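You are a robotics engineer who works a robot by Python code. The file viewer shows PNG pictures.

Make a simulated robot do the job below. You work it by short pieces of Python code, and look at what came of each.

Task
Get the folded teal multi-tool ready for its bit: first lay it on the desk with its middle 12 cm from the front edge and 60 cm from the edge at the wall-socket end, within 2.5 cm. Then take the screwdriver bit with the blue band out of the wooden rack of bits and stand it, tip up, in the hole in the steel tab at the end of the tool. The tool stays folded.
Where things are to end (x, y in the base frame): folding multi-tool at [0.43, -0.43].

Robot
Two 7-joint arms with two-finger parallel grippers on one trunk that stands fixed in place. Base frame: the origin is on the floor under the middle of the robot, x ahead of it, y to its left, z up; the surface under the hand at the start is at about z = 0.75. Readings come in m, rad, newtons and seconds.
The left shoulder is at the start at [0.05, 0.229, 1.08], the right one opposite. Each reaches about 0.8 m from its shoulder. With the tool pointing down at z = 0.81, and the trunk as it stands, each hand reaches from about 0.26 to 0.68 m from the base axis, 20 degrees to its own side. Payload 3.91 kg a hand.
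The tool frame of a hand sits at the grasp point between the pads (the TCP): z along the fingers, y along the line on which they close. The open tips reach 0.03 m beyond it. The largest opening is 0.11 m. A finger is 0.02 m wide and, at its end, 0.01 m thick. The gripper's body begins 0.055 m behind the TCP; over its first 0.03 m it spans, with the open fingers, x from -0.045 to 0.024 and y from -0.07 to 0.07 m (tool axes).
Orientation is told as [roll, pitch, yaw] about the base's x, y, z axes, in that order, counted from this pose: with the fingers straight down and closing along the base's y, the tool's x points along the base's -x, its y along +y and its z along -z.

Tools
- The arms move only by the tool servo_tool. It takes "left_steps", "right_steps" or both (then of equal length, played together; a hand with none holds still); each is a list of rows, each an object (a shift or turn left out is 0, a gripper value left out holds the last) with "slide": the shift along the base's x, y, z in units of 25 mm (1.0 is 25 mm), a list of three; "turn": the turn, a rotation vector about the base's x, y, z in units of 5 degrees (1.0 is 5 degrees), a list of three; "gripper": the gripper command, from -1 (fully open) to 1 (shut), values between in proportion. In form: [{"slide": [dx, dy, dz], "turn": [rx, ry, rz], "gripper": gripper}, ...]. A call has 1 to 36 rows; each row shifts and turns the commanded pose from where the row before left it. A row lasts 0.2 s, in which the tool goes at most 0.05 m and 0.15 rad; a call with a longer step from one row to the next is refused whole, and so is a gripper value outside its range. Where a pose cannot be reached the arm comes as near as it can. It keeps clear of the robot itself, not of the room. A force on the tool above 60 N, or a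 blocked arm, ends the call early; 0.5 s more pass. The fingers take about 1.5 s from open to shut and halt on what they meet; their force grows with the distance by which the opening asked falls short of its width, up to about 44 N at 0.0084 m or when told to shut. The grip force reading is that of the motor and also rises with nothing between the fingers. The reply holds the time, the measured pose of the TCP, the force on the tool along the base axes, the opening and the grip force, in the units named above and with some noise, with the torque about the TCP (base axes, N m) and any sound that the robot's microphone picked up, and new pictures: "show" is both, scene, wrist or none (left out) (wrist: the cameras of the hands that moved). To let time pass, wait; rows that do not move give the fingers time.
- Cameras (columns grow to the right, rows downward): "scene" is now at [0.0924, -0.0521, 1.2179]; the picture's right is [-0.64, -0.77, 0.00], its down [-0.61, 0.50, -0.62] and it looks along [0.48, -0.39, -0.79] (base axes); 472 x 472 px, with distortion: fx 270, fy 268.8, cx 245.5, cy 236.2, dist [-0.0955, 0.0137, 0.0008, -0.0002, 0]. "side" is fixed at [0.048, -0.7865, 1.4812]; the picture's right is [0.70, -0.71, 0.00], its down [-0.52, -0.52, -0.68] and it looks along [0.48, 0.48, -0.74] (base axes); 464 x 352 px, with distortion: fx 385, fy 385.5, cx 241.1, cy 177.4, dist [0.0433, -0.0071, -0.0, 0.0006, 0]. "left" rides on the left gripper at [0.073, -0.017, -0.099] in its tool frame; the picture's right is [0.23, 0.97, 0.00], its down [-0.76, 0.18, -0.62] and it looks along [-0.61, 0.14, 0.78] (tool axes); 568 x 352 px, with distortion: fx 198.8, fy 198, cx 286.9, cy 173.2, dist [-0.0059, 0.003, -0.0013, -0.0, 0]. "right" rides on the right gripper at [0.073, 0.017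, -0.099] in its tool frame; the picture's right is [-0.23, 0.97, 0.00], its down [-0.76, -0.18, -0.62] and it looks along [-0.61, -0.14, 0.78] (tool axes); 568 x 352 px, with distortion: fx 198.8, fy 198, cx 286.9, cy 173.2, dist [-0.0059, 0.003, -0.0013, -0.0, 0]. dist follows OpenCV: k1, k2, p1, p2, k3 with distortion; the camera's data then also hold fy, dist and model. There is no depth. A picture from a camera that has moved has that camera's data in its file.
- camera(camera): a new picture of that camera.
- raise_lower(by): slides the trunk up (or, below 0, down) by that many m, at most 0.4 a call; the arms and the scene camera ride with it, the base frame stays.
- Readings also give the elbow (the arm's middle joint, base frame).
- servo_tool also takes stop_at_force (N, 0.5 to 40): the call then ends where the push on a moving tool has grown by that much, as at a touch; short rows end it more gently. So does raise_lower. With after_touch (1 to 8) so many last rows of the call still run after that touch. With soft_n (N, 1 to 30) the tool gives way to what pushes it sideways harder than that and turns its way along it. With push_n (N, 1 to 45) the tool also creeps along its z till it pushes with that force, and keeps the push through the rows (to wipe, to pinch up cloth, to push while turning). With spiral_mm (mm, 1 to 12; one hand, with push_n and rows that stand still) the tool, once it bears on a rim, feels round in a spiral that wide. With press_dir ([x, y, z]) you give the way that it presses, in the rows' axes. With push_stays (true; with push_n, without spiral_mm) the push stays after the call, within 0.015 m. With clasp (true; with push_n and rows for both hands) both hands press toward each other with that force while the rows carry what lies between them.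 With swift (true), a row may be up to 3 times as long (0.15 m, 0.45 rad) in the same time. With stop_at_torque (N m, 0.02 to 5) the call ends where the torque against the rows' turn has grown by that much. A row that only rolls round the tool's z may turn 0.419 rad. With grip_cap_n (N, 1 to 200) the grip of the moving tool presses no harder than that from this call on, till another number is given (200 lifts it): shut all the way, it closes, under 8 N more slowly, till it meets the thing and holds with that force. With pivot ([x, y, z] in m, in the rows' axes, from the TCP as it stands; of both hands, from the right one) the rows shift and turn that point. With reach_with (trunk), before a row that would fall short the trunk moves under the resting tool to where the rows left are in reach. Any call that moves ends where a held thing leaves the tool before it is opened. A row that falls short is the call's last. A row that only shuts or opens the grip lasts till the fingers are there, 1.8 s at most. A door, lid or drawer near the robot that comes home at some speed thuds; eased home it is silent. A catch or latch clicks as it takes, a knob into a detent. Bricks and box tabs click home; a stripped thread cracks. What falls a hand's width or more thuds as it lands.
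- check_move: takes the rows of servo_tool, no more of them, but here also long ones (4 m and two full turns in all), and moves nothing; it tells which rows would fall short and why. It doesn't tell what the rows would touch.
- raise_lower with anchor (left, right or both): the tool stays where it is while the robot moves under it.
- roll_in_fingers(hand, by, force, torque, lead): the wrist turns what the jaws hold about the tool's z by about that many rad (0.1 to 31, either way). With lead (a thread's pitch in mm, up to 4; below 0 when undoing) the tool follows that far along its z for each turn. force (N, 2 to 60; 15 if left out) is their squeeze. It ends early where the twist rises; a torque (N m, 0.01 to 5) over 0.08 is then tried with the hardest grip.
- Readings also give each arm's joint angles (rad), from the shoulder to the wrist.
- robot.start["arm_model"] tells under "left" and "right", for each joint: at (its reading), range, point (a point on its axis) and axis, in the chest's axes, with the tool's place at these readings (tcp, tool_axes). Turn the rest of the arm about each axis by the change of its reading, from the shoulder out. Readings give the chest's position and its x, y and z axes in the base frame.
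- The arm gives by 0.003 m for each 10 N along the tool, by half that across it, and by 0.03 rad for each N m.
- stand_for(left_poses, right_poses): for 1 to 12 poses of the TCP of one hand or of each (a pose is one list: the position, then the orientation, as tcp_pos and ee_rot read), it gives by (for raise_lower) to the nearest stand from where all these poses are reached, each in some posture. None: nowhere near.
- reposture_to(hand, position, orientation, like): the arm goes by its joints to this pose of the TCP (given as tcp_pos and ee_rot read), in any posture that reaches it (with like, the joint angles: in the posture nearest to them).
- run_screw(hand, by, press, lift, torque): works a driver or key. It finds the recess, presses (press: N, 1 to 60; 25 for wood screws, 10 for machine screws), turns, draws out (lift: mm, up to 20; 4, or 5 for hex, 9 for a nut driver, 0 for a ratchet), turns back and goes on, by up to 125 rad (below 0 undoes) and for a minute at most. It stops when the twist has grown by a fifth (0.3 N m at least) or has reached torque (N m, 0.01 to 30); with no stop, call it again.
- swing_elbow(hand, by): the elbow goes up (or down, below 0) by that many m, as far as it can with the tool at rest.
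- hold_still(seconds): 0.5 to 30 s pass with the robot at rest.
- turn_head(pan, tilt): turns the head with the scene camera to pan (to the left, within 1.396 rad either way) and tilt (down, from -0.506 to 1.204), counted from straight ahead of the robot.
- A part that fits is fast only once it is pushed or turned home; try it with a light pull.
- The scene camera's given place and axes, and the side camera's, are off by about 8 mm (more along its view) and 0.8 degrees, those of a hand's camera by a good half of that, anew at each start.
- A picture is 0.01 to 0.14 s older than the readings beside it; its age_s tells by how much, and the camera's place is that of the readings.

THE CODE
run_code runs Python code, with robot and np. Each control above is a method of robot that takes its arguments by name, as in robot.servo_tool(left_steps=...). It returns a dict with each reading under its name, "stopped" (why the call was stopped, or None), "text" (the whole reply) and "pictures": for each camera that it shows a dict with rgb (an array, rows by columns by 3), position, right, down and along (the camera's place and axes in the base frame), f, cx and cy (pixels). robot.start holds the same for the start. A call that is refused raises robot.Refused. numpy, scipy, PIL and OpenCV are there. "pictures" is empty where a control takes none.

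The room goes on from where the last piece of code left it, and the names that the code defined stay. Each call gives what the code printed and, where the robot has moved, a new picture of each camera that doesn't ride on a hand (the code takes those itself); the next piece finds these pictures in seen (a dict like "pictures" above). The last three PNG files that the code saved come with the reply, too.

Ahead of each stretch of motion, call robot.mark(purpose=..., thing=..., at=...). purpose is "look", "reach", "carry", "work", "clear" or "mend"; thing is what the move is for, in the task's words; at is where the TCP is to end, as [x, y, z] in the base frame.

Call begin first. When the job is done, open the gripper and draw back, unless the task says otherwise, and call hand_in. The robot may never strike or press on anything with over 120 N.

Request:
begin()

```text
The code runs in /workdir/runs/start0.
time: 0.0
left_tcp_pos: [0.4776, -0.0514, 1.0584]
left_ee_rot: [-0.002, -0.002, 0.002]
left_force: [0.3, -0.1, -0.4]
left_moment: [0.02, 0.02, 0.0]
left_gripper_width: 0.1097
left_grasp_force: 0.1
left_joint angles: [1.843, -0.01, -1.4, 1.115, -1.395, 1.838, -1.969]
left_elbow: [0.3464, 0.2058, 1.1679]
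right_tcp_pos: [0.3391, -0.4107, 0.9703]
right_ee_rot: [0.001, 0.0, 0.001]
right_force: [-0.3, -0.4, 0.9]
right_moment: [-0.01, -0.01, 0.01]
right_gripper_width: 0.1101
right_grasp_force: 0.1
right_joint angles: [0.033, 1.684, 0.171, 2.058, 1.766, -1.696, 0.506]
right_elbow: [0.0726, -0.5371, 1.119]
trunk travel left (down, up): [-0.3, 0.203]
chest position: [-0.0, 0.0014, 1.0797]
chest axes: [[1.0, 0.0002, 0.0], [-0.0002, 1.0, 0.0], [0.0, 0.0, 1.0]]
head pan, tilt: [-0.691, 0.902]
at 0 s; pictures: scene, side
```

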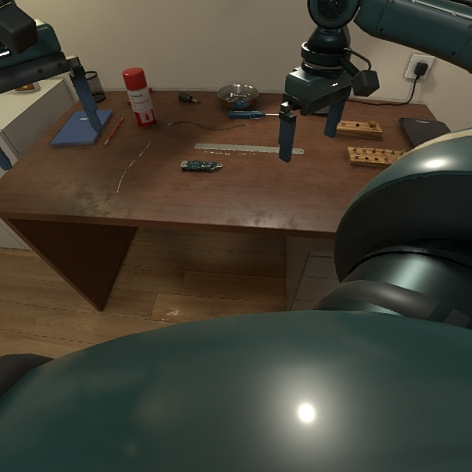

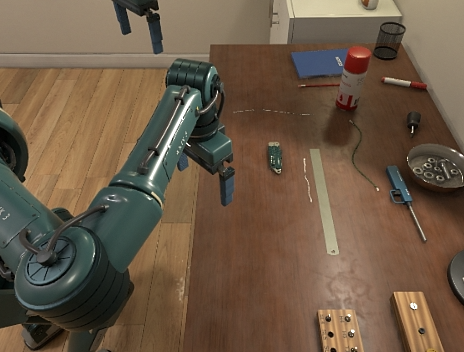

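```python
import numpy as np, cv2
from PIL import Image
print(robot.start.keys())
print(robot.start['arm_model'])
P={}
for c in ['scene','side','left','right']:
    r=robot.camera(camera=c)
    p=r['pictures'][c]; P[c]=p
    print(c,{k:v for k,v in p.items() if k!='rgb'})
def save(img,name,s=2,box=None):
    im=Image.fromarray(img)
    if box: im=im.crop(box)
    im=im.resize((int(im.width*s),int(im.height*s)),Image.BICUBIC)
    im.save(name)
save(P['scene']['rgb'],'a_scene.png',3,(0,30,472,260))
save(P['side']['rgb'],'a_side.png',3)
save(P['right']['rgb'],'a_right.png',2.5)
save(P['left']['rgb'],'a_left.png',2.5)
```

```text
dict_keys(['stopped', 'text', 'time', 'left_tcp_pos', 'left_ee_rot', 'left_force', 'left_moment', 'left_gripper_width', 'left_grasp_force', 'left_joint angles', 'left_elbow', 'right_tcp_pos', 'right_ee_rot', 'right_force', 'right_moment', 'right_gripper_width', 'right_grasp_force', 'right_joint angles', 'right_elbow', 'trunk travel left (down, up)', 'chest position', 'chest axes', 'head pan, tilt', 'pictures', 'arm_model'])
{'left': {'at': [1.84342, -0.0096, -1.39975, 1.11561, -1.39382, 1.83696, -1.96891], 'range': [[-1.15192, 2.96706], [-0.40143, 2.56563], [-2.56563, 2.56563], [0.03491, 2.51327], [-2.86234, 2.86234], [-2.00713, 2.00713], [-3.00197, 3.00197]], 'point': [[0.05, 0.1646, 0.0], [0.05, 0.229, 0.0], [0.1396, 0.2281, 0.025], [0.3474, 0.2063, 0.0867], [0.4011, 0.1294, 0.1154], [0.4774, -0.052, 0.1691], [0.4775, -0.052, 0.1141]], 'axis': [[0.0, -1.0, 0.0], [-0.2693, 0.0, 0.9631], [-0.963, 0.0096, -0.2693], [0.2638, -0.1702, -0.9495], [-0.374, 0.8892, -0.2633], [0.9217, 0.388, 0.0011], [-0.0011, -0.0002, 1.0]], 'slides': [False, False, False, False, False, False, False], 'tcp': [0.4776, -0.0519, -0.0209], 'tool_axes': [[-1.0, -0.0004, -0.0011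], [-0.0004, 1.0, 0.0002], [0.0011, 0.0002, -1.0]]}, 'right': {'at': [0.03246, 1.68389, 0.17139, 2.05705, 1.76697, -1.69646, 0.50702], 'range': [[-1.15192, 2.96706], [-0.40143, 2.56563], [-2.56563, 2.56563], [0.03491, 2.51327], [-2.86234, 2.86234], [-2.00713, 2.00713], [-3.00197, 3.00197]], 'point': [[0.05, -0.1646, 0.0], [0.05, -0.229, 0.0], [0.0497, -0.3214, 0.0105], [0.0685, -0.5366, 0.039], [0.1608, -0.5078, 0.0549], [0.3378, -0.4096, 0.0804], [0.3378, -0.4096, 0.0254]], 'axis': [[0.0, -1.0, 0.0], [-0.9995, 0.0, -0.0324], [-0.0037, -0.9936, 0.1128], [-0.2022, 0.1112, 0.973], [0.8675, 0.4814, 0.1253], [0.4852, -0.8744, 0.0003], [0.0001, -0.0003, -1.0]], 'slides': [False, False, False, False, False, False, False], 'tcp': [0.3378, -0.4097, -0.1096], 'tool_axes': [[-1.0, 0.0005, -0.0001], [0.0005, 1.0, -0.0003], [0.0001, -0.0003, -1.0]]}}
scene {'position': array([ 0.0924, -0.0521,  1.2179]), 'right': array([-0.637 , -0.7709,  0.    ]), 'down': array([-0.6053,  0.5001, -0.6193]), 'along': array([ 0.4774, -0.3945, -0.7851]), 'f': 270.0, 'cx': 245.5, 'cy': 236.2, 'fy': 268.8, 'dist': array([-0.0955,  0.0137,  0.0008, -0.0002,  0.    ]), 'model': 'radial', 'age_s': 0.037}
side {'position': array([ 0.048 , -0.7865,  1.4812]), 'right': array([ 0.7029, -0.7113,  0.    ]), 'down': array([-0.5241, -0.518 , -0.676 ]), 'along': array([ 0.4808,  0.4752, -0.7369]), 'f': 385.0, 'cx': 241.1, 'cy': 177.4, 'fy': 385.5, 'dist': array([ 0.0433, -0.0071, -0.    ,  0.0006,  0.    ]), 'model': 'radial', 'age_s': 0.042}
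left {'position': array([ 0.405 , -0.0694,  1.1586]), 'right': array([-2.275e-01,  9.738e-01, -9.000e-04]), 'down': array([0.7607, 0.1784, 0.6242]), 'along': array([ 0.608 ,  0.1413, -0.7813]), 'f': 198.8, 'cx': 286.9, 'cy': 173.2, 'fy': 198.0, 'dist': array([-0.0059,  0.003 , -0.0013, -0.    ,  0.    ]), 'model': 'radial', 'age_s': 0.05}
right {'position': array([ 0.2647, -0.3925,  1.0694]), 'right': array([ 0.2267,  0.974 , -0.0011]), 'down': array([ 0.7622, -0.1767,  0.6227]), 'along': array([ 0.6064, -0.142 , -0.7824]), 'f': 198.8, 'cx': 286.9, 'cy': 173.2, 'fy': 198.0, 'dist': array([-0.0059,  0.003 , -0.0013, -0.    ,  0.    ]), 'model': 'radial', 'age_s': 0.045}
at 0 s; pictures: a_side.png, a_right.png, a_left.png
```

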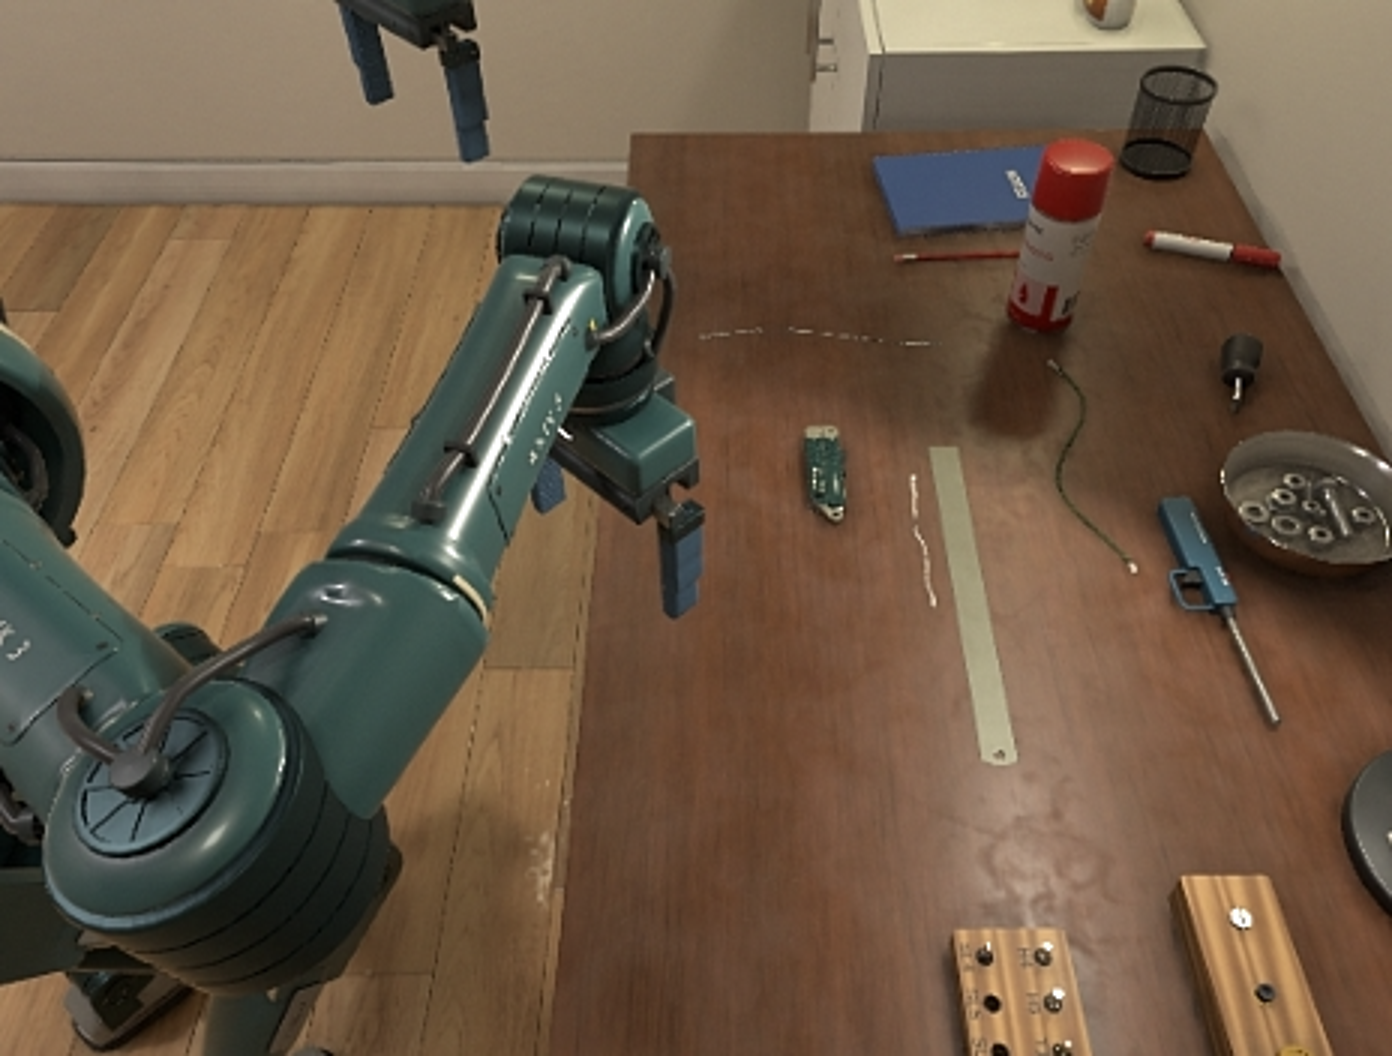

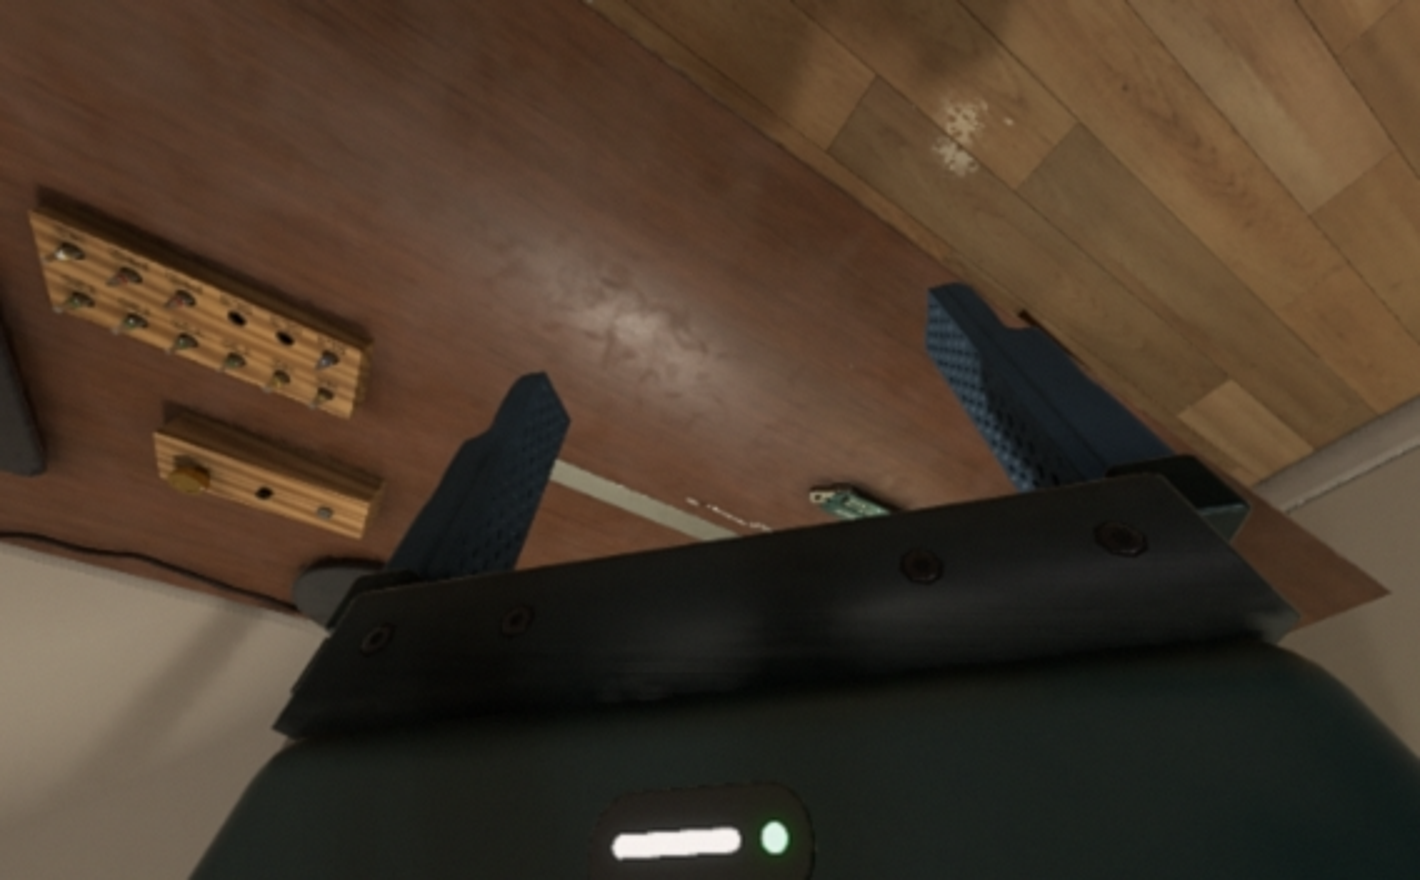

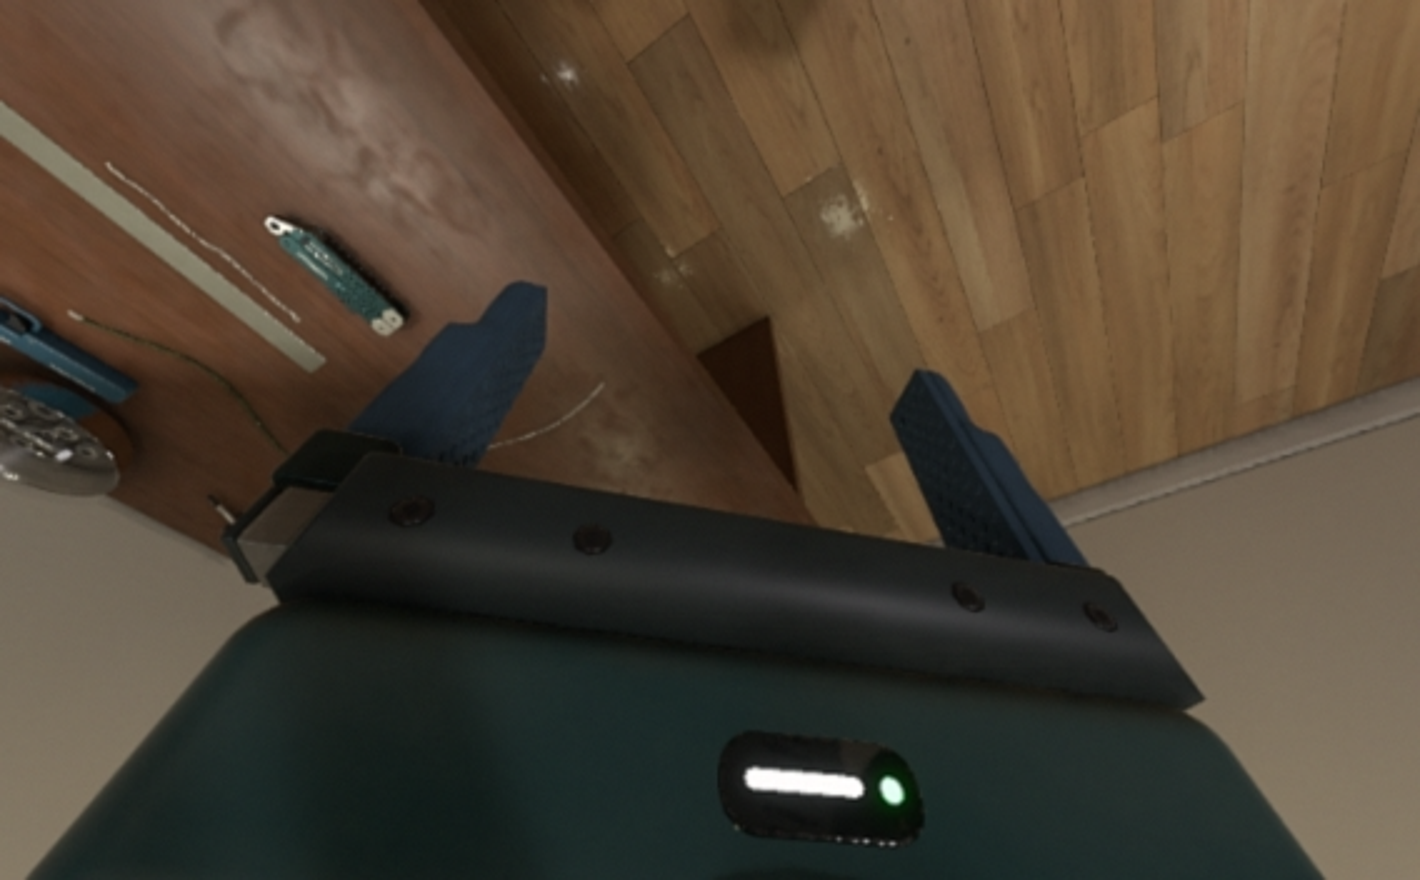

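```python
def K(p): return np.array([[p['f'],0,p['cx']],[0,p['fy'],p['cy']],[0,0,1.]])
def Rm(p): return np.array([p['right'],p['down'],p['along']])
def ray(p,u,v):
    x=cv2.undistortPoints(np.array([[[u,v]]],float),K(p),np.array(p['dist'],float))[0,0]
    d=Rm(p).T@np.array([x[0],x[1],1.]); return np.array(p['position']),d/np.linalg.norm(d)
def onz(p,u,v,z=0.75):
    o,d=ray(p,u,v); return o+d*(z-o[2])/d[2]
def proj(p,X):
    X=np.atleast_2d(np.array(X,float)); c=(X-p['position'])@Rm(p).T
    uv,_=cv2.projectPoints(c,np.zeros(3),np.zeros(3),K(p),np.array(p['dist'],float)); return uv[:,0]
def tri(obs):
    A=np.zeros((3,3));b=np.zeros(3);rs=[]
    for p,u,v in obs:
        o,d=ray(p,u,v);M=np.eye(3)-np.outer(d,d);A+=M;b+=M@o;rs.append((o,d))
    X=np.linalg.solve(A,b)
    return X,[float(np.linalg.norm(np.cross(X-o,d))) for o,d in rs]
def crop(p,box,name,s=8,grid=10,gain=1.0):
    img=p['rgb'] if isinstance(p,dict) else p
    x0,y0,x1,y1=box
    im=img[y0:y1,x0:x1].astype(float)*gain
    im=cv2.resize(np.clip(im,0,255).astype(np.uint8),None,fx=s,fy=s,interpolation=cv2.INTER_CUBIC)
    im=np.ascontiguousarray(im)
    if grid:
        for x in range((x0+grid-1)//grid*grid,x1,grid):
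            X=int((x-x0+0.5)*s); cv2.line(im,(X,0),(X,8),(255,255,0),1); cv2.putText(im,str(x),(X-12,22),0,0.4,(255,255,0),1)
        for y in range((y0+grid-1)//grid*grid,y1,grid):
            Y=int((y-y0+0.5)*s); cv2.line(im,(0,Y),(8,Y),(255,255,0),1); cv2.putText(im,str(y),(10,Y+4),0,0.4,(255,255,0),1)
    Image.fromarray(im).save(name)
    return im
np.set_printoptions(precision=4,suppress=True)
crop(P['right'],(0,70,160,180),'b1.png',9,gain=1.5)
crop(P['left'],(95,75,175,145),'b2.png',12,gain=1.3)
crop(P['scene'],(325,105,425,180),'b3.png',12,gain=1.3)
print(onz(P['side'],275,157),onz(P['scene'],201,166),onz(P['left'],134,110))
print(tri([(P['side'],277.5,171),(P['left'],110,90),(P['right'],327,198)]))
print('rack',onz(P['right'],13,85,0.77),onz(P['right'],148,140,0.77),onz(P['right'],140,167,0.77),onz(P['right'],21,124,0.77))
```

```text
[ 0.6428 -0.3276  0.75  ] [ 0.6516 -0.3517  0.75  ] [ 0.6305 -0.3471  0.75  ]
(array([ 0.5941, -0.3763,  0.7618]), [0.004138613109796548, 0.0020855936694681525, 0.002830461157185126])
rack [ 0.2527 -0.7903  0.77  ] [ 0.3729 -0.6609  0.77  ] [ 0.4199 -0.7133  0.77  ] [ 0.3018 -0.8416  0.77  ]
at 0 s; pictures: b1.png, b2.png, b3.png
```

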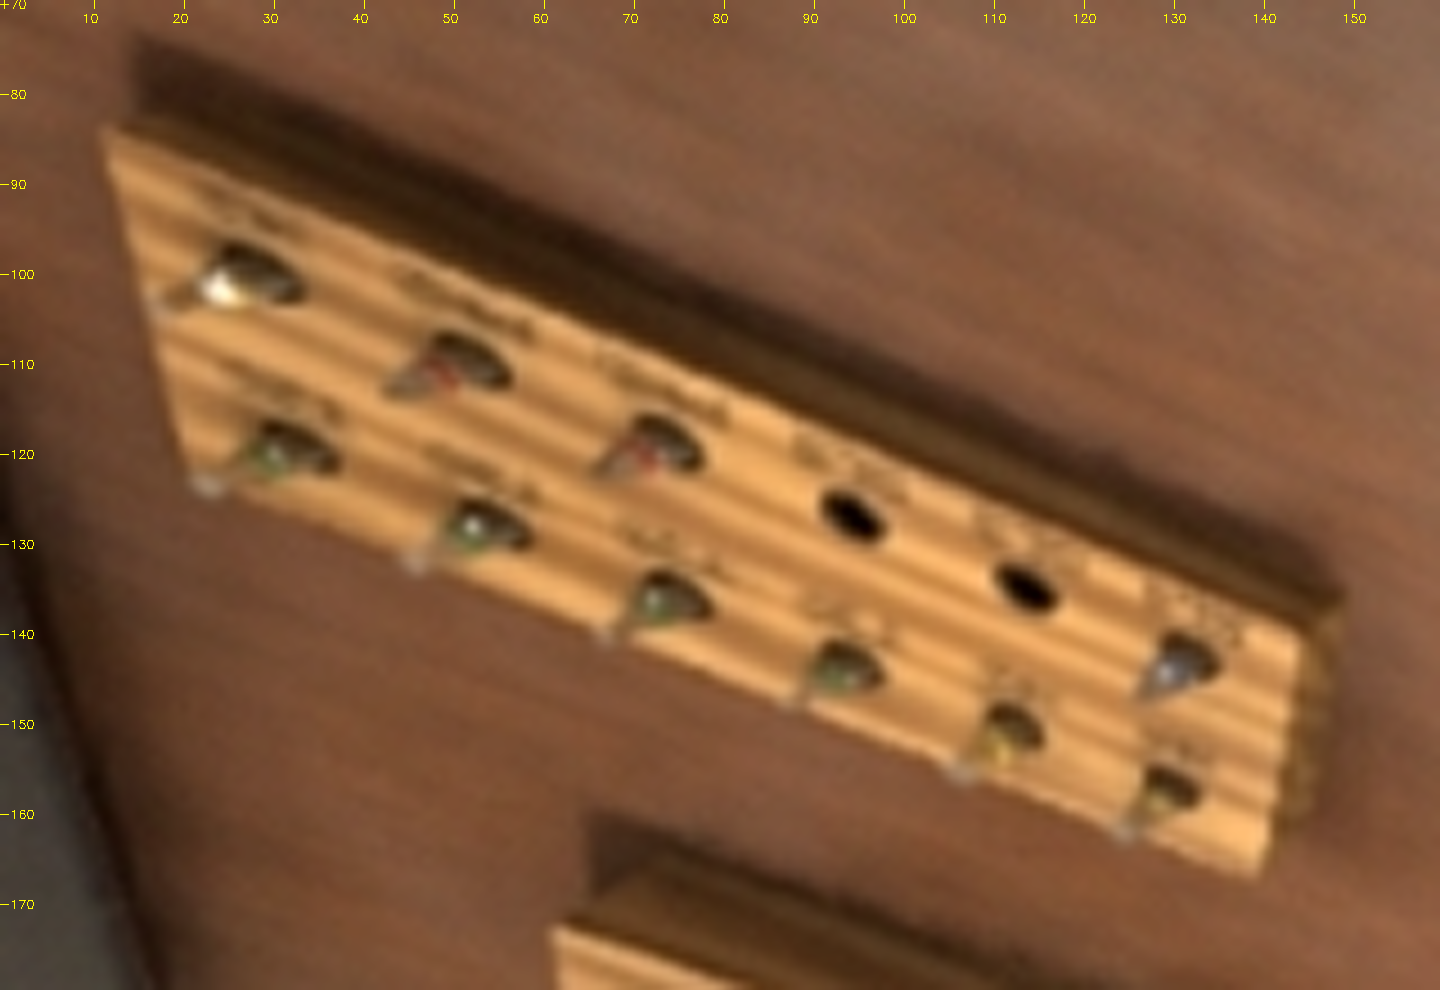

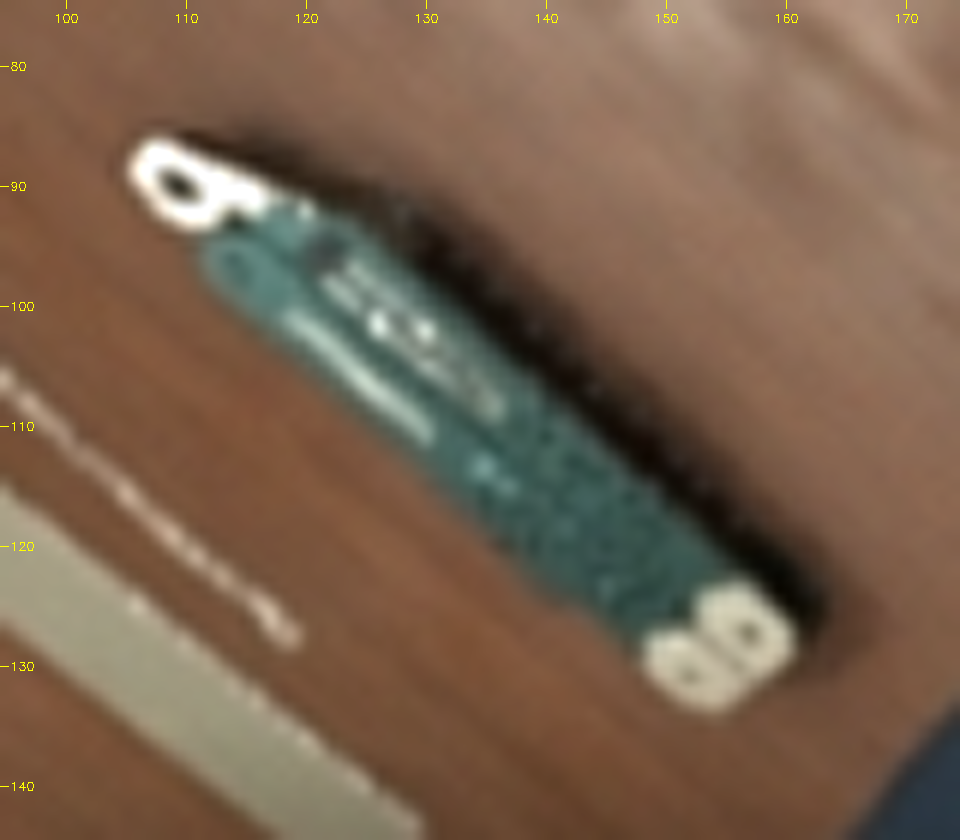

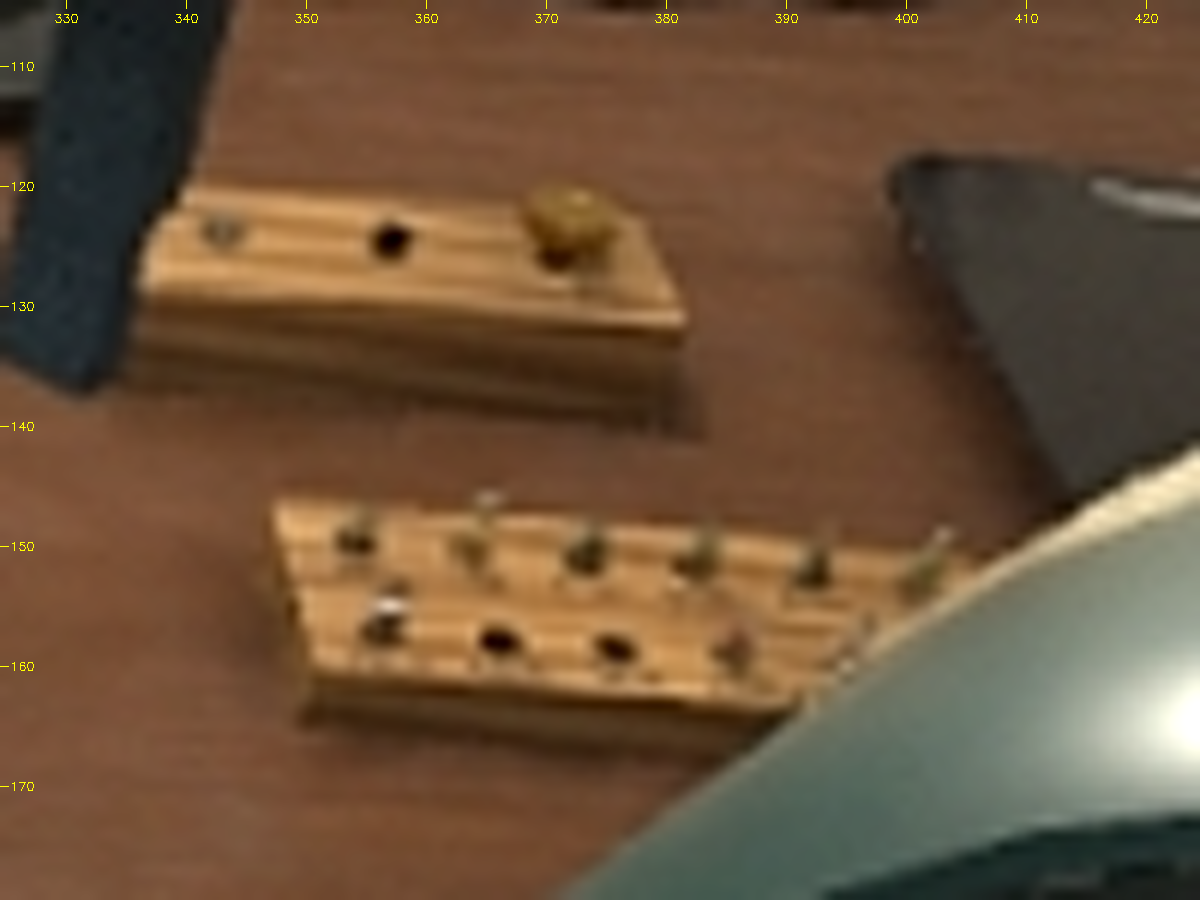

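```python
def avg(c,n=8):
    ps=[robot.camera(camera=c)['pictures'][c] for _ in range(n)]
    p=dict(ps[-1]); p['rgbf']=np.mean([q['rgb'].astype(float) for q in ps],0); p['rgb']=np.clip(p['rgbf']+.5,0,255).astype(np.uint8)
    for k in ['position','right','down','along']: p[k]=np.mean([q[k] for q in ps],0)
    return p
A0={c:avg(c) for c in ['scene','side','left','right']}
S=A0['side'];C=A0['scene'];L=A0['left'];R=A0['right']
print('front edge side',onz(S,210.3,44.5),onz(S,200,160),onz(S,183.5,350))
print('front edge scene',onz(C,0,211),onz(C,150,221.5),onz(C,330,232))
print('front edge right',onz(R,236,0),onz(R,370,108),onz(R,556,237))
print('front edge left',onz(L,167,0),onz(L,280,143))
print('socket end corner',onz(C,425,104),onz(C,445,125))
crop(S,(255,130,295,185),'b1.png',16,gain=1.3)
crop(S,(305,295,375,352),'b2.png',16,gain=1.2)
crop(C,(172,150,232,182),'b3.png',16,gain=1.5)
```

```text
front edge side [0.9233 0.2407 0.75  ] [ 0.4925 -0.1919  0.75  ] [ 0.1495 -0.539   0.75  ]
front edge scene [0.851  0.1531 0.75  ] [ 0.553  -0.1432  0.75  ] [ 0.2648 -0.442   0.75  ]
front edge right [ 0.2363 -0.4496  0.75  ] [ 0.4103 -0.2879  0.75  ] [0.9026 0.2229 0.75  ]
front edge left [ 0.4298 -0.255   0.75  ] [ 0.6381 -0.032   0.75  ]
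socket end corner [ 0.4426 -1.2871  0.75  ] [ 0.3136 -1.1838  0.75  ]
at 0 s; pictures: b1.png, b2.png, b3.png
```

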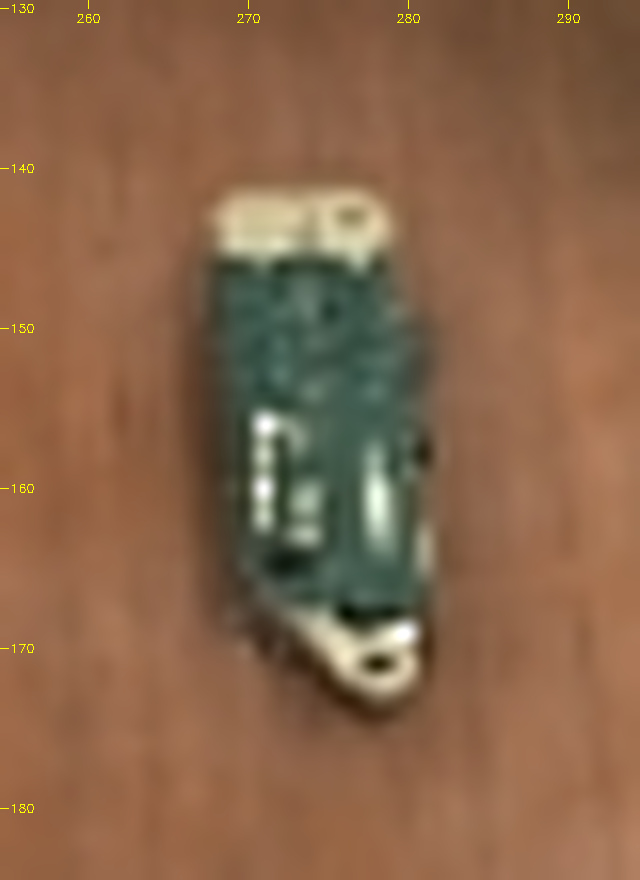

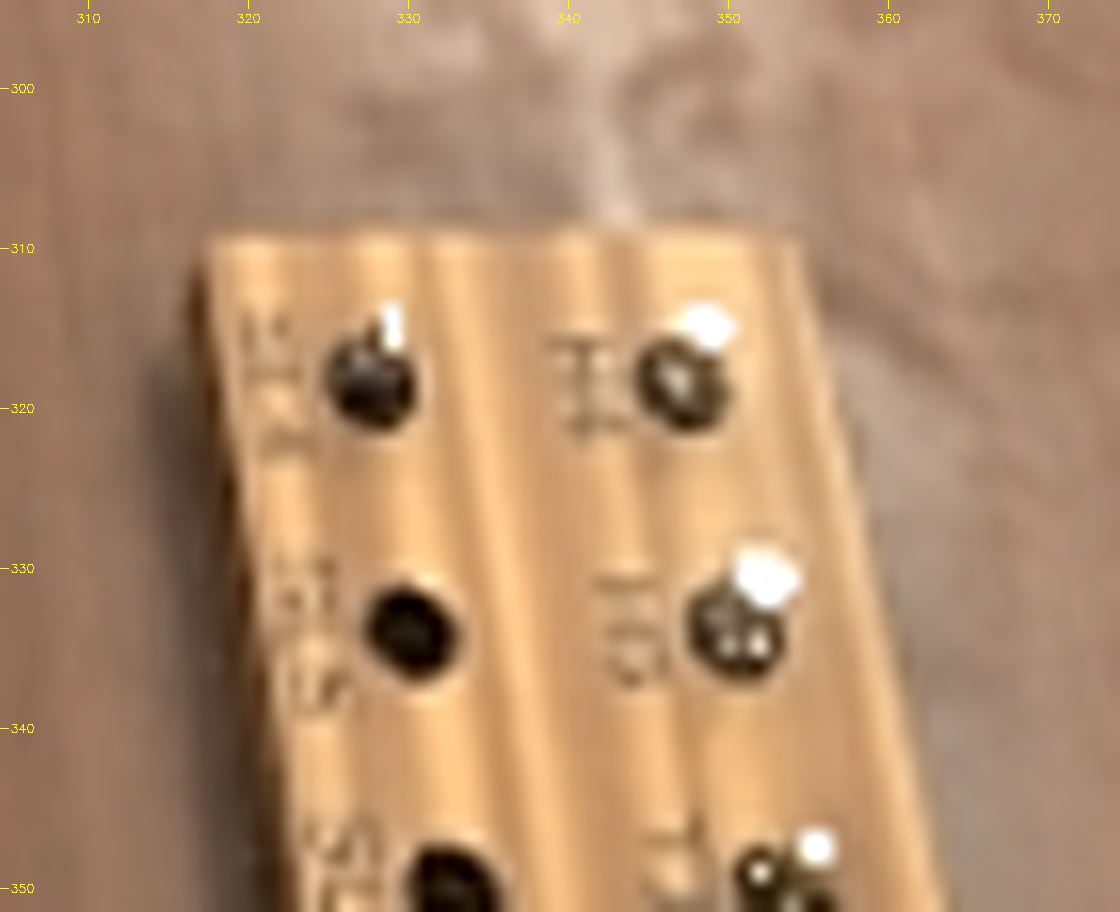

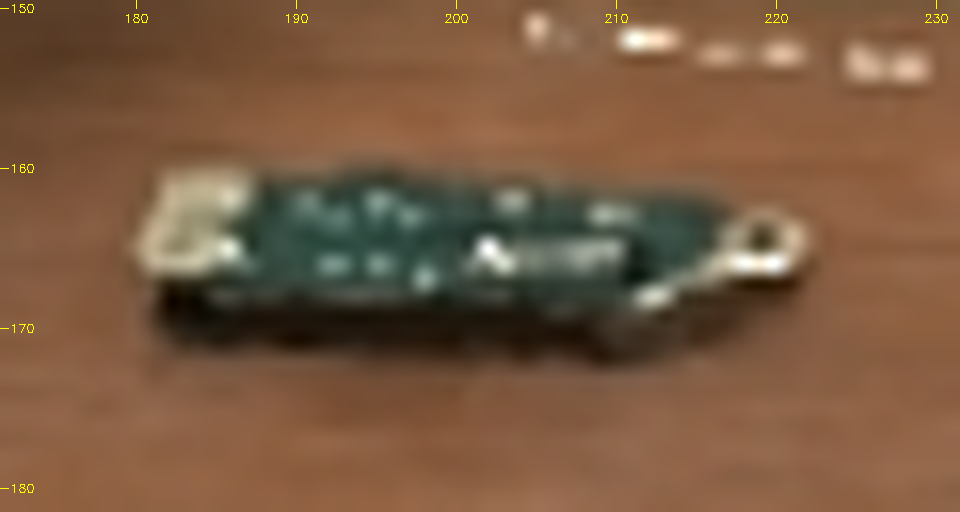

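```python
from scipy.spatial.transform import Rotation as Rot
print('hole',tri([(L,109.4,90.0),(S,278.06,170.9),(C,219.06,164.4)]))
print('riv far',tri([(L,151.9,130.9),(S,276.4,143.0),(C,184.3,161.5)]))
print('riv near',tri([(L,156.8,127.1),(S,270.9,143.1),(C,182.75,164.7)]))
for nm,p,h,r1,r2 in [('L',L,(109.4,90),(151.9,130.9),(156.8,127.1)),('S',S,(278.06,170.9),(276.4,143),(270.9,143.1)),('C',C,(219.06,164.4),(184.3,161.5),(182.75,164.7))]:
    a,b,c=[onz(p,*q,0.765) for q in (h,r1,r2)]
    print(nm,a,b,c,np.degrees(np.arctan2(*((b+c)/2-a)[1::-1])),np.linalg.norm((b+c)/2-a))
print('empty hole1',tri([(R,113.5,134.8),(S,330.1,334.1),(C,366,158)]))
print('blue',tri([(R,131.5,143),(S,327.8,318.6),(C,356.3,157.2)]))
R0=np.diag([-1.,1,-1])
def Rtool(e): return Rot.from_euler('xyz',e).as_matrix()@R0
def eul(Rt): return Rot.from_matrix(Rt@R0.T).as_euler('xyz')
def ori(yaw,tilt=0): # tilt about closing axis; + = fingers lean away from camera side
    return Rot.from_euler('z',yaw,degrees=True).as_matrix()@Rot.from_euler('y',-tilt,degrees=True).as_matrix()@R0
for t in [0,5,10,15,20,25]:
    Rt=ori(45,t); 
    poses=[list(np.array([0.635,-0.342,0.753])-Rt[:,2]*d)+list(eul(Rt)) for d in (0.03,0.09)]
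    r=robot.stand_for(right_poses=poses); print(t,Rt[:,2],r['text'][:200])
```

```text
hole (array([ 0.5947, -0.3764,  0.7689]), [0.00636193176309969, 0.0018382863823414597, 0.005782884041998335])
riv far (array([ 0.6637, -0.3093,  0.7743]), [0.00583164422441511, 0.0024226190210213014, 0.003639641403099935])
riv near (array([ 0.653 , -0.2984,  0.7741]), [0.006777087573514968, 0.002717505715288582, 0.004407568203010449])
L [ 0.5909 -0.3732  0.765 ] [ 0.6636 -0.3102  0.765 ] [ 0.6517 -0.2983  0.765 ] 45.903847941582704 0.09597784968673662
S [ 0.5979 -0.3761  0.765 ] [ 0.6745 -0.3036  0.765 ] [ 0.6636 -0.2931  0.765 ] 47.55152382435365 0.10543627538361935
C [ 0.6076 -0.384   0.765 ] [ 0.6813 -0.3179  0.765 ] [ 0.6714 -0.3069  0.765 ] 46.18568938547648 0.09926448524270857
empty hole1 (array([ 0.3545, -0.712 ,  0.7731]), [0.0045146664499196775, 0.004262798323717622, 0.008169110284614041])
blue (array([ 0.3743, -0.6926,  0.7735]), [0.004086227311688437, 0.004017507687531579, 0.007648796435631272])
0 [ 0.  0. -1.] by: None
5 [ 0.0616  0.0616 -0.9962] by: None
10 [ 0.1228  0.1228 -0.9848] by: -0.1
15 [ 0.183   0.183  -0.9659] by: -0.1
20 [ 0.2418  0.2418 -0.9397] by: -0.1
25 [ 0.2988  0.2988 -0.9063] by: -0.1
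at 0 s; pictures: scene, side
```

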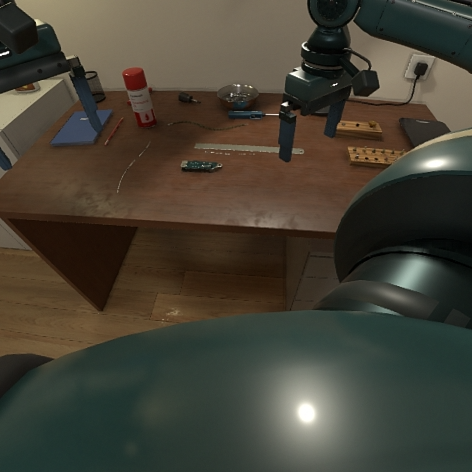

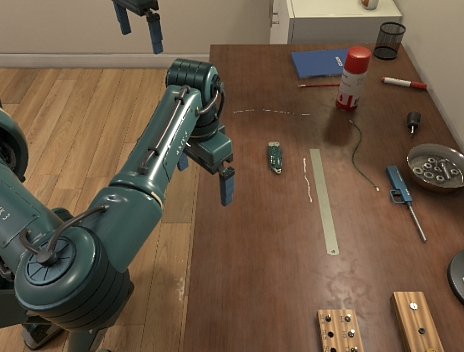

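```python
from scipy.optimize import least_squares
AM=robot.start['arm_model']['right']
def fk(q,full=False):
    Rr=np.eye(3);t=np.zeros(3);pts=[]
    for i in range(7):
        p=np.array(AM['point'][i]);a=np.array(AM['axis'][i]);a=a/np.linalg.norm(a)
        pts.append(Rr@p+t)
        Ri=Rot.from_rotvec(a*(q[i]-AM['at'][i])).as_matrix()
        t=t+Rr@(p-Ri@p);Rr=Rr@Ri
    out=(Rr@np.array(AM['tcp'])+t,Rr@np.array(AM['tool_axes']).T)
    return out+(pts,) if full else out
rng_=np.array(AM['range'])
def ik(pos,Rt,chest,q0):
    def f(q):
        p,Rq=fk(q); return np.r_[(p+chest-pos)*10,Rot.from_matrix(Rq@Rt.T).as_rotvec()*2,0.002*(q-q0)]
    s=least_squares(f,np.clip(q0,rng_[:,0]+.06,rng_[:,1]-.06),bounds=(rng_[:,0]+.05,rng_[:,1]-.05))
    return s.x,np.linalg.norm(s.fun[:3])/10,np.linalg.norm(s.fun[3:6])/2
q0=np.array(AM['at'])
for dz in [0,-0.06,-0.1,-0.14]:
  for t in [0,10,15,20]:
    Rt=ori(46,t); ch=np.array([0,0.0014,1.0797+dz])
    q,e,er=ik(np.array([0.632,-0.339,0.756])-Rt[:,2]*0.03,Rt,ch,q0)
    print(dz,t,q.round(2),round(e,4),round(er,3),(fk(q,True)[2][3]+ch).round(2))
for t in [0,5,10,15,20,25]:
    Rt=ori(46,t); 
    for d in (0.03,0.09):
        poses=[list(np.array([0.632,-0.339,0.756])-Rt[:,2]*d)+list(eul(Rt))]
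        r=robot.stand_for(right_poses=poses); print(t,d,r['text'][:200])
```

```text
0 0 [ 1.23  0.37 -0.82  0.49  0.88 -1.55 -0.8 ] 0.0 0.0 [ 0.33 -0.32  0.99]
0 10 [ 1.1   0.5  -0.73  0.75  0.98 -1.51 -0.76] 0.0 0.0 [ 0.3  -0.36  0.97]
0 15 [ 1.04  0.55 -0.68  0.83  1.03 -1.47 -0.76] 0.0 0.0 [ 0.29 -0.38  0.96]
0 20 [ 0.98  0.59 -0.63  0.9   1.08 -1.42 -0.77] 0.0 0.0 [ 0.28 -0.39  0.95]
-0.06 0 [-1.1   2.52  0.55  1.23  2.23 -0.91 -0.56] 0.0477 0.184 [ 0.29 -0.4   1.12]
-0.06 10 [-1.1   2.52  0.49  1.21  2.42 -0.8  -0.7 ] 0.0337 0.12 [ 0.29 -0.4   1.12]
-0.06 15 [-1.1   2.52  0.45  1.2   2.54 -0.74 -0.79] 0.0274 0.093 [ 0.29 -0.4   1.12]
-0.06 20 [-1.1   2.52  0.4   1.2   2.69 -0.69 -0.91] 0.0219 0.071 [ 0.29 -0.4   1.12]
-0.1 0 [-1.1   2.52  0.65  1.16  2.2  -1.05 -0.57] 0.0372 0.157 [ 0.29 -0.4   1.08]
-0.1 10 [-1.1   2.52  0.58  1.13  2.38 -0.95 -0.69] 0.0224 0.089 [ 0.29 -0.4   1.08]
-0.1 15 [-1.1   2.52  0.54  1.11  2.49 -0.9  -0.77] 0.0156 0.06 [ 0.29 -0.4   1.08]
-0.1 20 [-1.1   2.52  0.49  1.1   2.63 -0.85 -0.88] 0.0094 0.035 [ 0.29 -0.4   1.08]
-0.14 0 [-1.1   2.52  0.75  1.09  2.16 -1.19 -0.57] 0.0303 0.135 [ 0.29 -0.4   1.04]
-0.14 10 [-1.1   2.52  0.69  1.05  2.32 -1.1  -0.68] 0.015 0.065 [ 0.29 -0.4   1.04]
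-0.14 15 [-1.1   2.52  0.65  1.03  2.43 -1.05 -0.75] 0.0078 0.033 [ 0.29 -0.4   1.04]
-0.14 20 [-1.1   2.52  0.6   1.01  2.56 -1.01 -0.84] 0.0012 0.005 [ 0.29 -0.4   1.04]
0 0.03 by: None
0 0.09 by: None
5 0.03 by: None
5 0.09 by: None
10 0.03 by: -0.1
10 0.09 by: 0.0
15 0.03 by: -0.1
15 0.09 by: 0.0
20 0.03 by: -0.1
20 0.09 by: 0.0
25 0.03 by: -0.1
25 0.09 by: 0.0
at 0 s; pictures: scene, side
```

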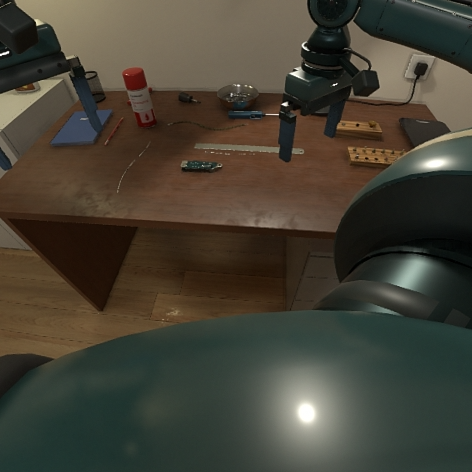

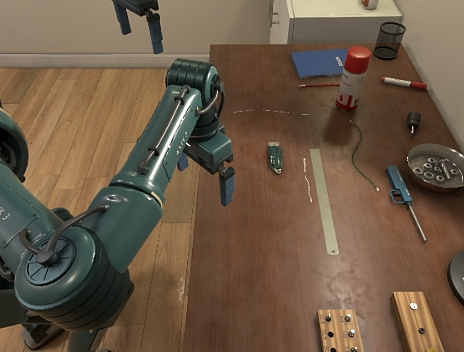

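```python
def rows_to(p0,Ra,wps,g=None,vmax=0.03,wmax=0.11,nmin=3,ease=True,g0=None):
    """wps: list of (pos,R). smooth path through waypoints, corners rounded"""
    ps=[np.array(p0,float)]+[np.array(w[0],float) for w in wps]; Rs=[Ra]+[w[1] for w in wps]
    from scipy.spatial.transform import Slerp
    c=[0.]
    for i in range(1,len(ps)):
        c.append(c[-1]+max(np.linalg.norm(ps[i]-ps[i-1])/vmax,Rot.from_matrix(Rs[i]@Rs[i-1].T).magnitude()/wmax,1e-3))
    c=np.array(c); T=c[-1]
    n=max(nmin,int(np.ceil(T+(2 if ease else 0))))
    w=np.ones(n)
    if ease:
        k=np.arange(n); w=np.minimum(1,np.minimum((k+1)/3,(n-k)/3))
    s=np.r_[0,np.cumsum(w)]/w.sum()*T; s[-1]=T
    Pp=np.array([np.interp(s,c,[p[j] for p in ps]) for j in range(3)]).T
    if len(ps)>2:
        Pq=Pp.copy(); Pq[1:-1]=0.2*Pp[:-2]+0.6*Pp[1:-1]+0.2*Pp[2:]; Pp=Pq
    Rr=Slerp(c,Rot.from_matrix(np.array(Rs)))(np.clip(s,0,T))
    rows=[]
    for i in range(n):
        r={'slide':((Pp[i+1]-Pp[i])/0.025).tolist(),'turn':((Rr[i+1]*Rr[i].inv()).as_rotvec()/np.radians(5)).tolist()}
        if g is not None: r['gripper']=float(g)
        rows.append(r)
    return rows
def gcmd(w): return float(np.clip(1-2*w/0.11,-1,1))
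def pose(r): return np.array(r['right_tcp_pos']),Rtool(r['right_ee_rot'])
p0,Ra=pose(robot.start)
for t in [0,5,10,15,20]:
    Rt=ori(46,t); tip=np.array([0.630,-0.340,0.755])
    G=tip-Rt[:,2]*0.03
    rows=rows_to(p0,Ra,[(G-Rt[:,2]*0.07,Rt),(G,Rt)])
    print(t,len(rows),robot.check_move(right_steps=rows)['text'][:500])
```

```text
0 16 right hand would fall short: row 11, 12, 13, 14, 15, 16 (row 11: joint 1, 2 at its end (1 is at the shoulder); short by 0.014 m and 0.035 rad; another posture of the arm reaches the last pose; with reach_with the robot looks for a place from which the rows are in reach)
5 15 right hand would fall short: row 11, 12, 13, 14, 15 (row 11: joint 1, 2 at its end (1 is at the shoulder); short by 0.018 m and 0.052 rad; another posture of the arm reaches the last pose; with reach_with the robot looks for a place from which the rows are in reach)
10 15 right hand would fall short: row 11, 12, 13, 14, 15 (row 11: joint 1, 2 at its end (1 is at the shoulder); short by 0.003 m and 0.0 rad; another posture of the arm reaches the last pose; with reach_with the robot looks for a place from which the rows are in reach)
15 15 right hand would fall short: row 12, 13, 14, 15 (row 12: joint 1, 2 at its end (1 is at the shoulder); short by 0.015 m and 0.017 rad; another posture of the arm reaches the last pose; with reach_with the robot looks for a place from which the rows are in reach)
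20 15 right hand would fall short: row 12, 13, 14, 15 (row 12: joint 1, 2, 5 at its end (1 is at the shoulder); short by 0.004 m and 0.0 rad; another posture of the arm reaches the last pose; with reach_with the robot looks for a place from which the rows are in reach)
at 0 s; pictures: scene, side
```

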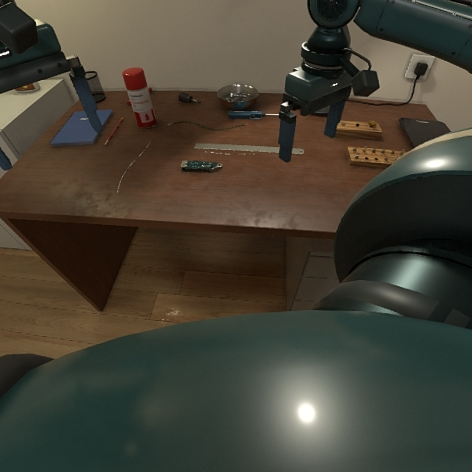

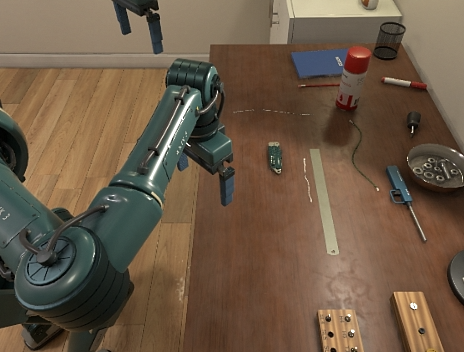

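```python
ch=np.array([0,0.0014,1.0797])
Rg=ori(46,10); tip=np.array([0.630,-0.340,0.755]); G=tip-Rg[:,2]*0.03
H=G-Rg[:,2]*0.075
print(G,H)
for seed in [[1.1,0.5,-0.73,0.75,0.98,-1.51,-0.76],[1.2,0.9,-1.0,0.9,1.4,-1.5,-0.5],[1.3,0.6,-1.1,1.0,1.3,-1.7,-0.5],[1.4,0.7,-1.4,1.0,1.6,-1.6,-0.5]]:
    qh,e,er=ik(H,Rg,ch,np.array(seed))
    qg,e2,er2=ik(G,Rg,ch,qh)
    print(qh.round(2),round(e,4),'elbow',(fk(qh,True)[2][3]+ch).round(3),qg.round(2),round(e2,4))
    for s in np.linspace(0,1,6):
        p,Rq,pts=fk(q0+(qh-q0)*s,True); print('   ',(p+ch).round(3),Rq[:,2].round(2),(pts[3]+ch).round(2))
```

```text
[ 0.6264 -0.3437  0.7845] [ 0.6173 -0.3531  0.8584]
[ 1.16  0.58 -0.7   0.91  1.01 -1.67 -0.69] 0.0 elbow [ 0.3   -0.388  0.987] [ 1.09  0.51 -0.73  0.76  0.98 -1.51 -0.75] 0.0
    [ 0.338 -0.408  0.97 ] [ 0. -0. -1.] [ 0.07 -0.54  1.12]
    [ 0.385 -0.457  0.946] [ 0.12  0.12 -0.99] [ 0.08 -0.54  1.05]
    [ 0.437 -0.475  0.904] [ 0.18  0.2  -0.96] [ 0.12 -0.52  1.  ]
    [ 0.496 -0.458  0.865] [ 0.18  0.25 -0.95] [ 0.17 -0.49  0.96]
    [ 0.56  -0.411  0.846] [ 0.15  0.23 -0.96] [ 0.24 -0.44  0.96]
    [ 0.617 -0.353  0.858] [ 0.12  0.12 -0.98] [ 0.3  -0.39  0.99]
[ 1.3   0.67 -1.09  0.91  1.31 -1.54 -0.63] 0.0 elbow [ 0.296 -0.407  1.02 ] [ 1.21  0.59 -1.11  0.76  1.29 -1.39 -0.7 ] 0.0
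    [ 0.338 -0.408  0.97 ] [ 0. -0. -1.] [ 0.07 -0.54  1.12]
    [ 0.381 -0.446  0.936] [ 0.08  0.16 -0.98] [ 0.08 -0.54  1.06]
    [ 0.432 -0.453  0.889] [ 0.12  0.28 -0.95] [ 0.12 -0.52  1.01]
    [ 0.492 -0.429  0.85 ] [ 0.12  0.32 -0.94] [ 0.17 -0.5   0.98]
    [ 0.556 -0.389  0.836] [ 0.1   0.28 -0.96] [ 0.24 -0.46  0.99]
    [ 0.617 -0.353  0.858] [ 0.12  0.12 -0.98] [ 0.3  -0.41  1.02]
[ 1.29  0.67 -1.06  0.91  1.29 -1.55 -0.64] 0.0 elbow [ 0.296 -0.406  1.018] [ 1.2   0.58 -1.08  0.76  1.27 -1.4  -0.7 ] 0.0
    [ 0.338 -0.408  0.97 ] [ 0. -0. -1.] [ 0.07 -0.54  1.12]
    [ 0.381 -0.447  0.936] [ 0.09  0.16 -0.98] [ 0.08 -0.54  1.06]
    [ 0.432 -0.455  0.89 ] [ 0.13  0.27 -0.95] [ 0.11 -0.52  1.01]
    [ 0.492 -0.431  0.851] [ 0.12  0.32 -0.94] [ 0.17 -0.5   0.98]
    [ 0.556 -0.391  0.837] [ 0.1   0.27 -0.96] [ 0.24 -0.46  0.98]
    [ 0.617 -0.353  0.858] [ 0.12  0.12 -0.98] [ 0.3  -0.41  1.02]
[ 1.42  0.71 -1.38  0.91  1.53 -1.43 -0.62] 0.0 elbow [ 0.296 -0.414  1.047] [ 1.31  0.61 -1.4   0.76  1.52 -1.3  -0.68] 0.0
    [ 0.338 -0.408  0.97 ] [ 0. -0. -1.] [ 0.07 -0.54  1.12]
    [ 0.378 -0.438  0.928] [ 0.06  0.2  -0.98] [ 0.08 -0.54  1.06]
    [ 0.429 -0.435  0.877] [ 0.08  0.34 -0.94] [ 0.12 -0.52  1.01]
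    [ 0.489 -0.405  0.838] [ 0.07  0.38 -0.92] [ 0.18 -0.5   0.99]
    [ 0.553 -0.37   0.827] [ 0.06  0.31 -0.95] [ 0.24 -0.46  1.  ]
    [ 0.617 -0.353  0.858] [ 0.12  0.12 -0.98] [ 0.3  -0.41  1.05]
at 0 s; pictures: none, as the robot has not moved
```

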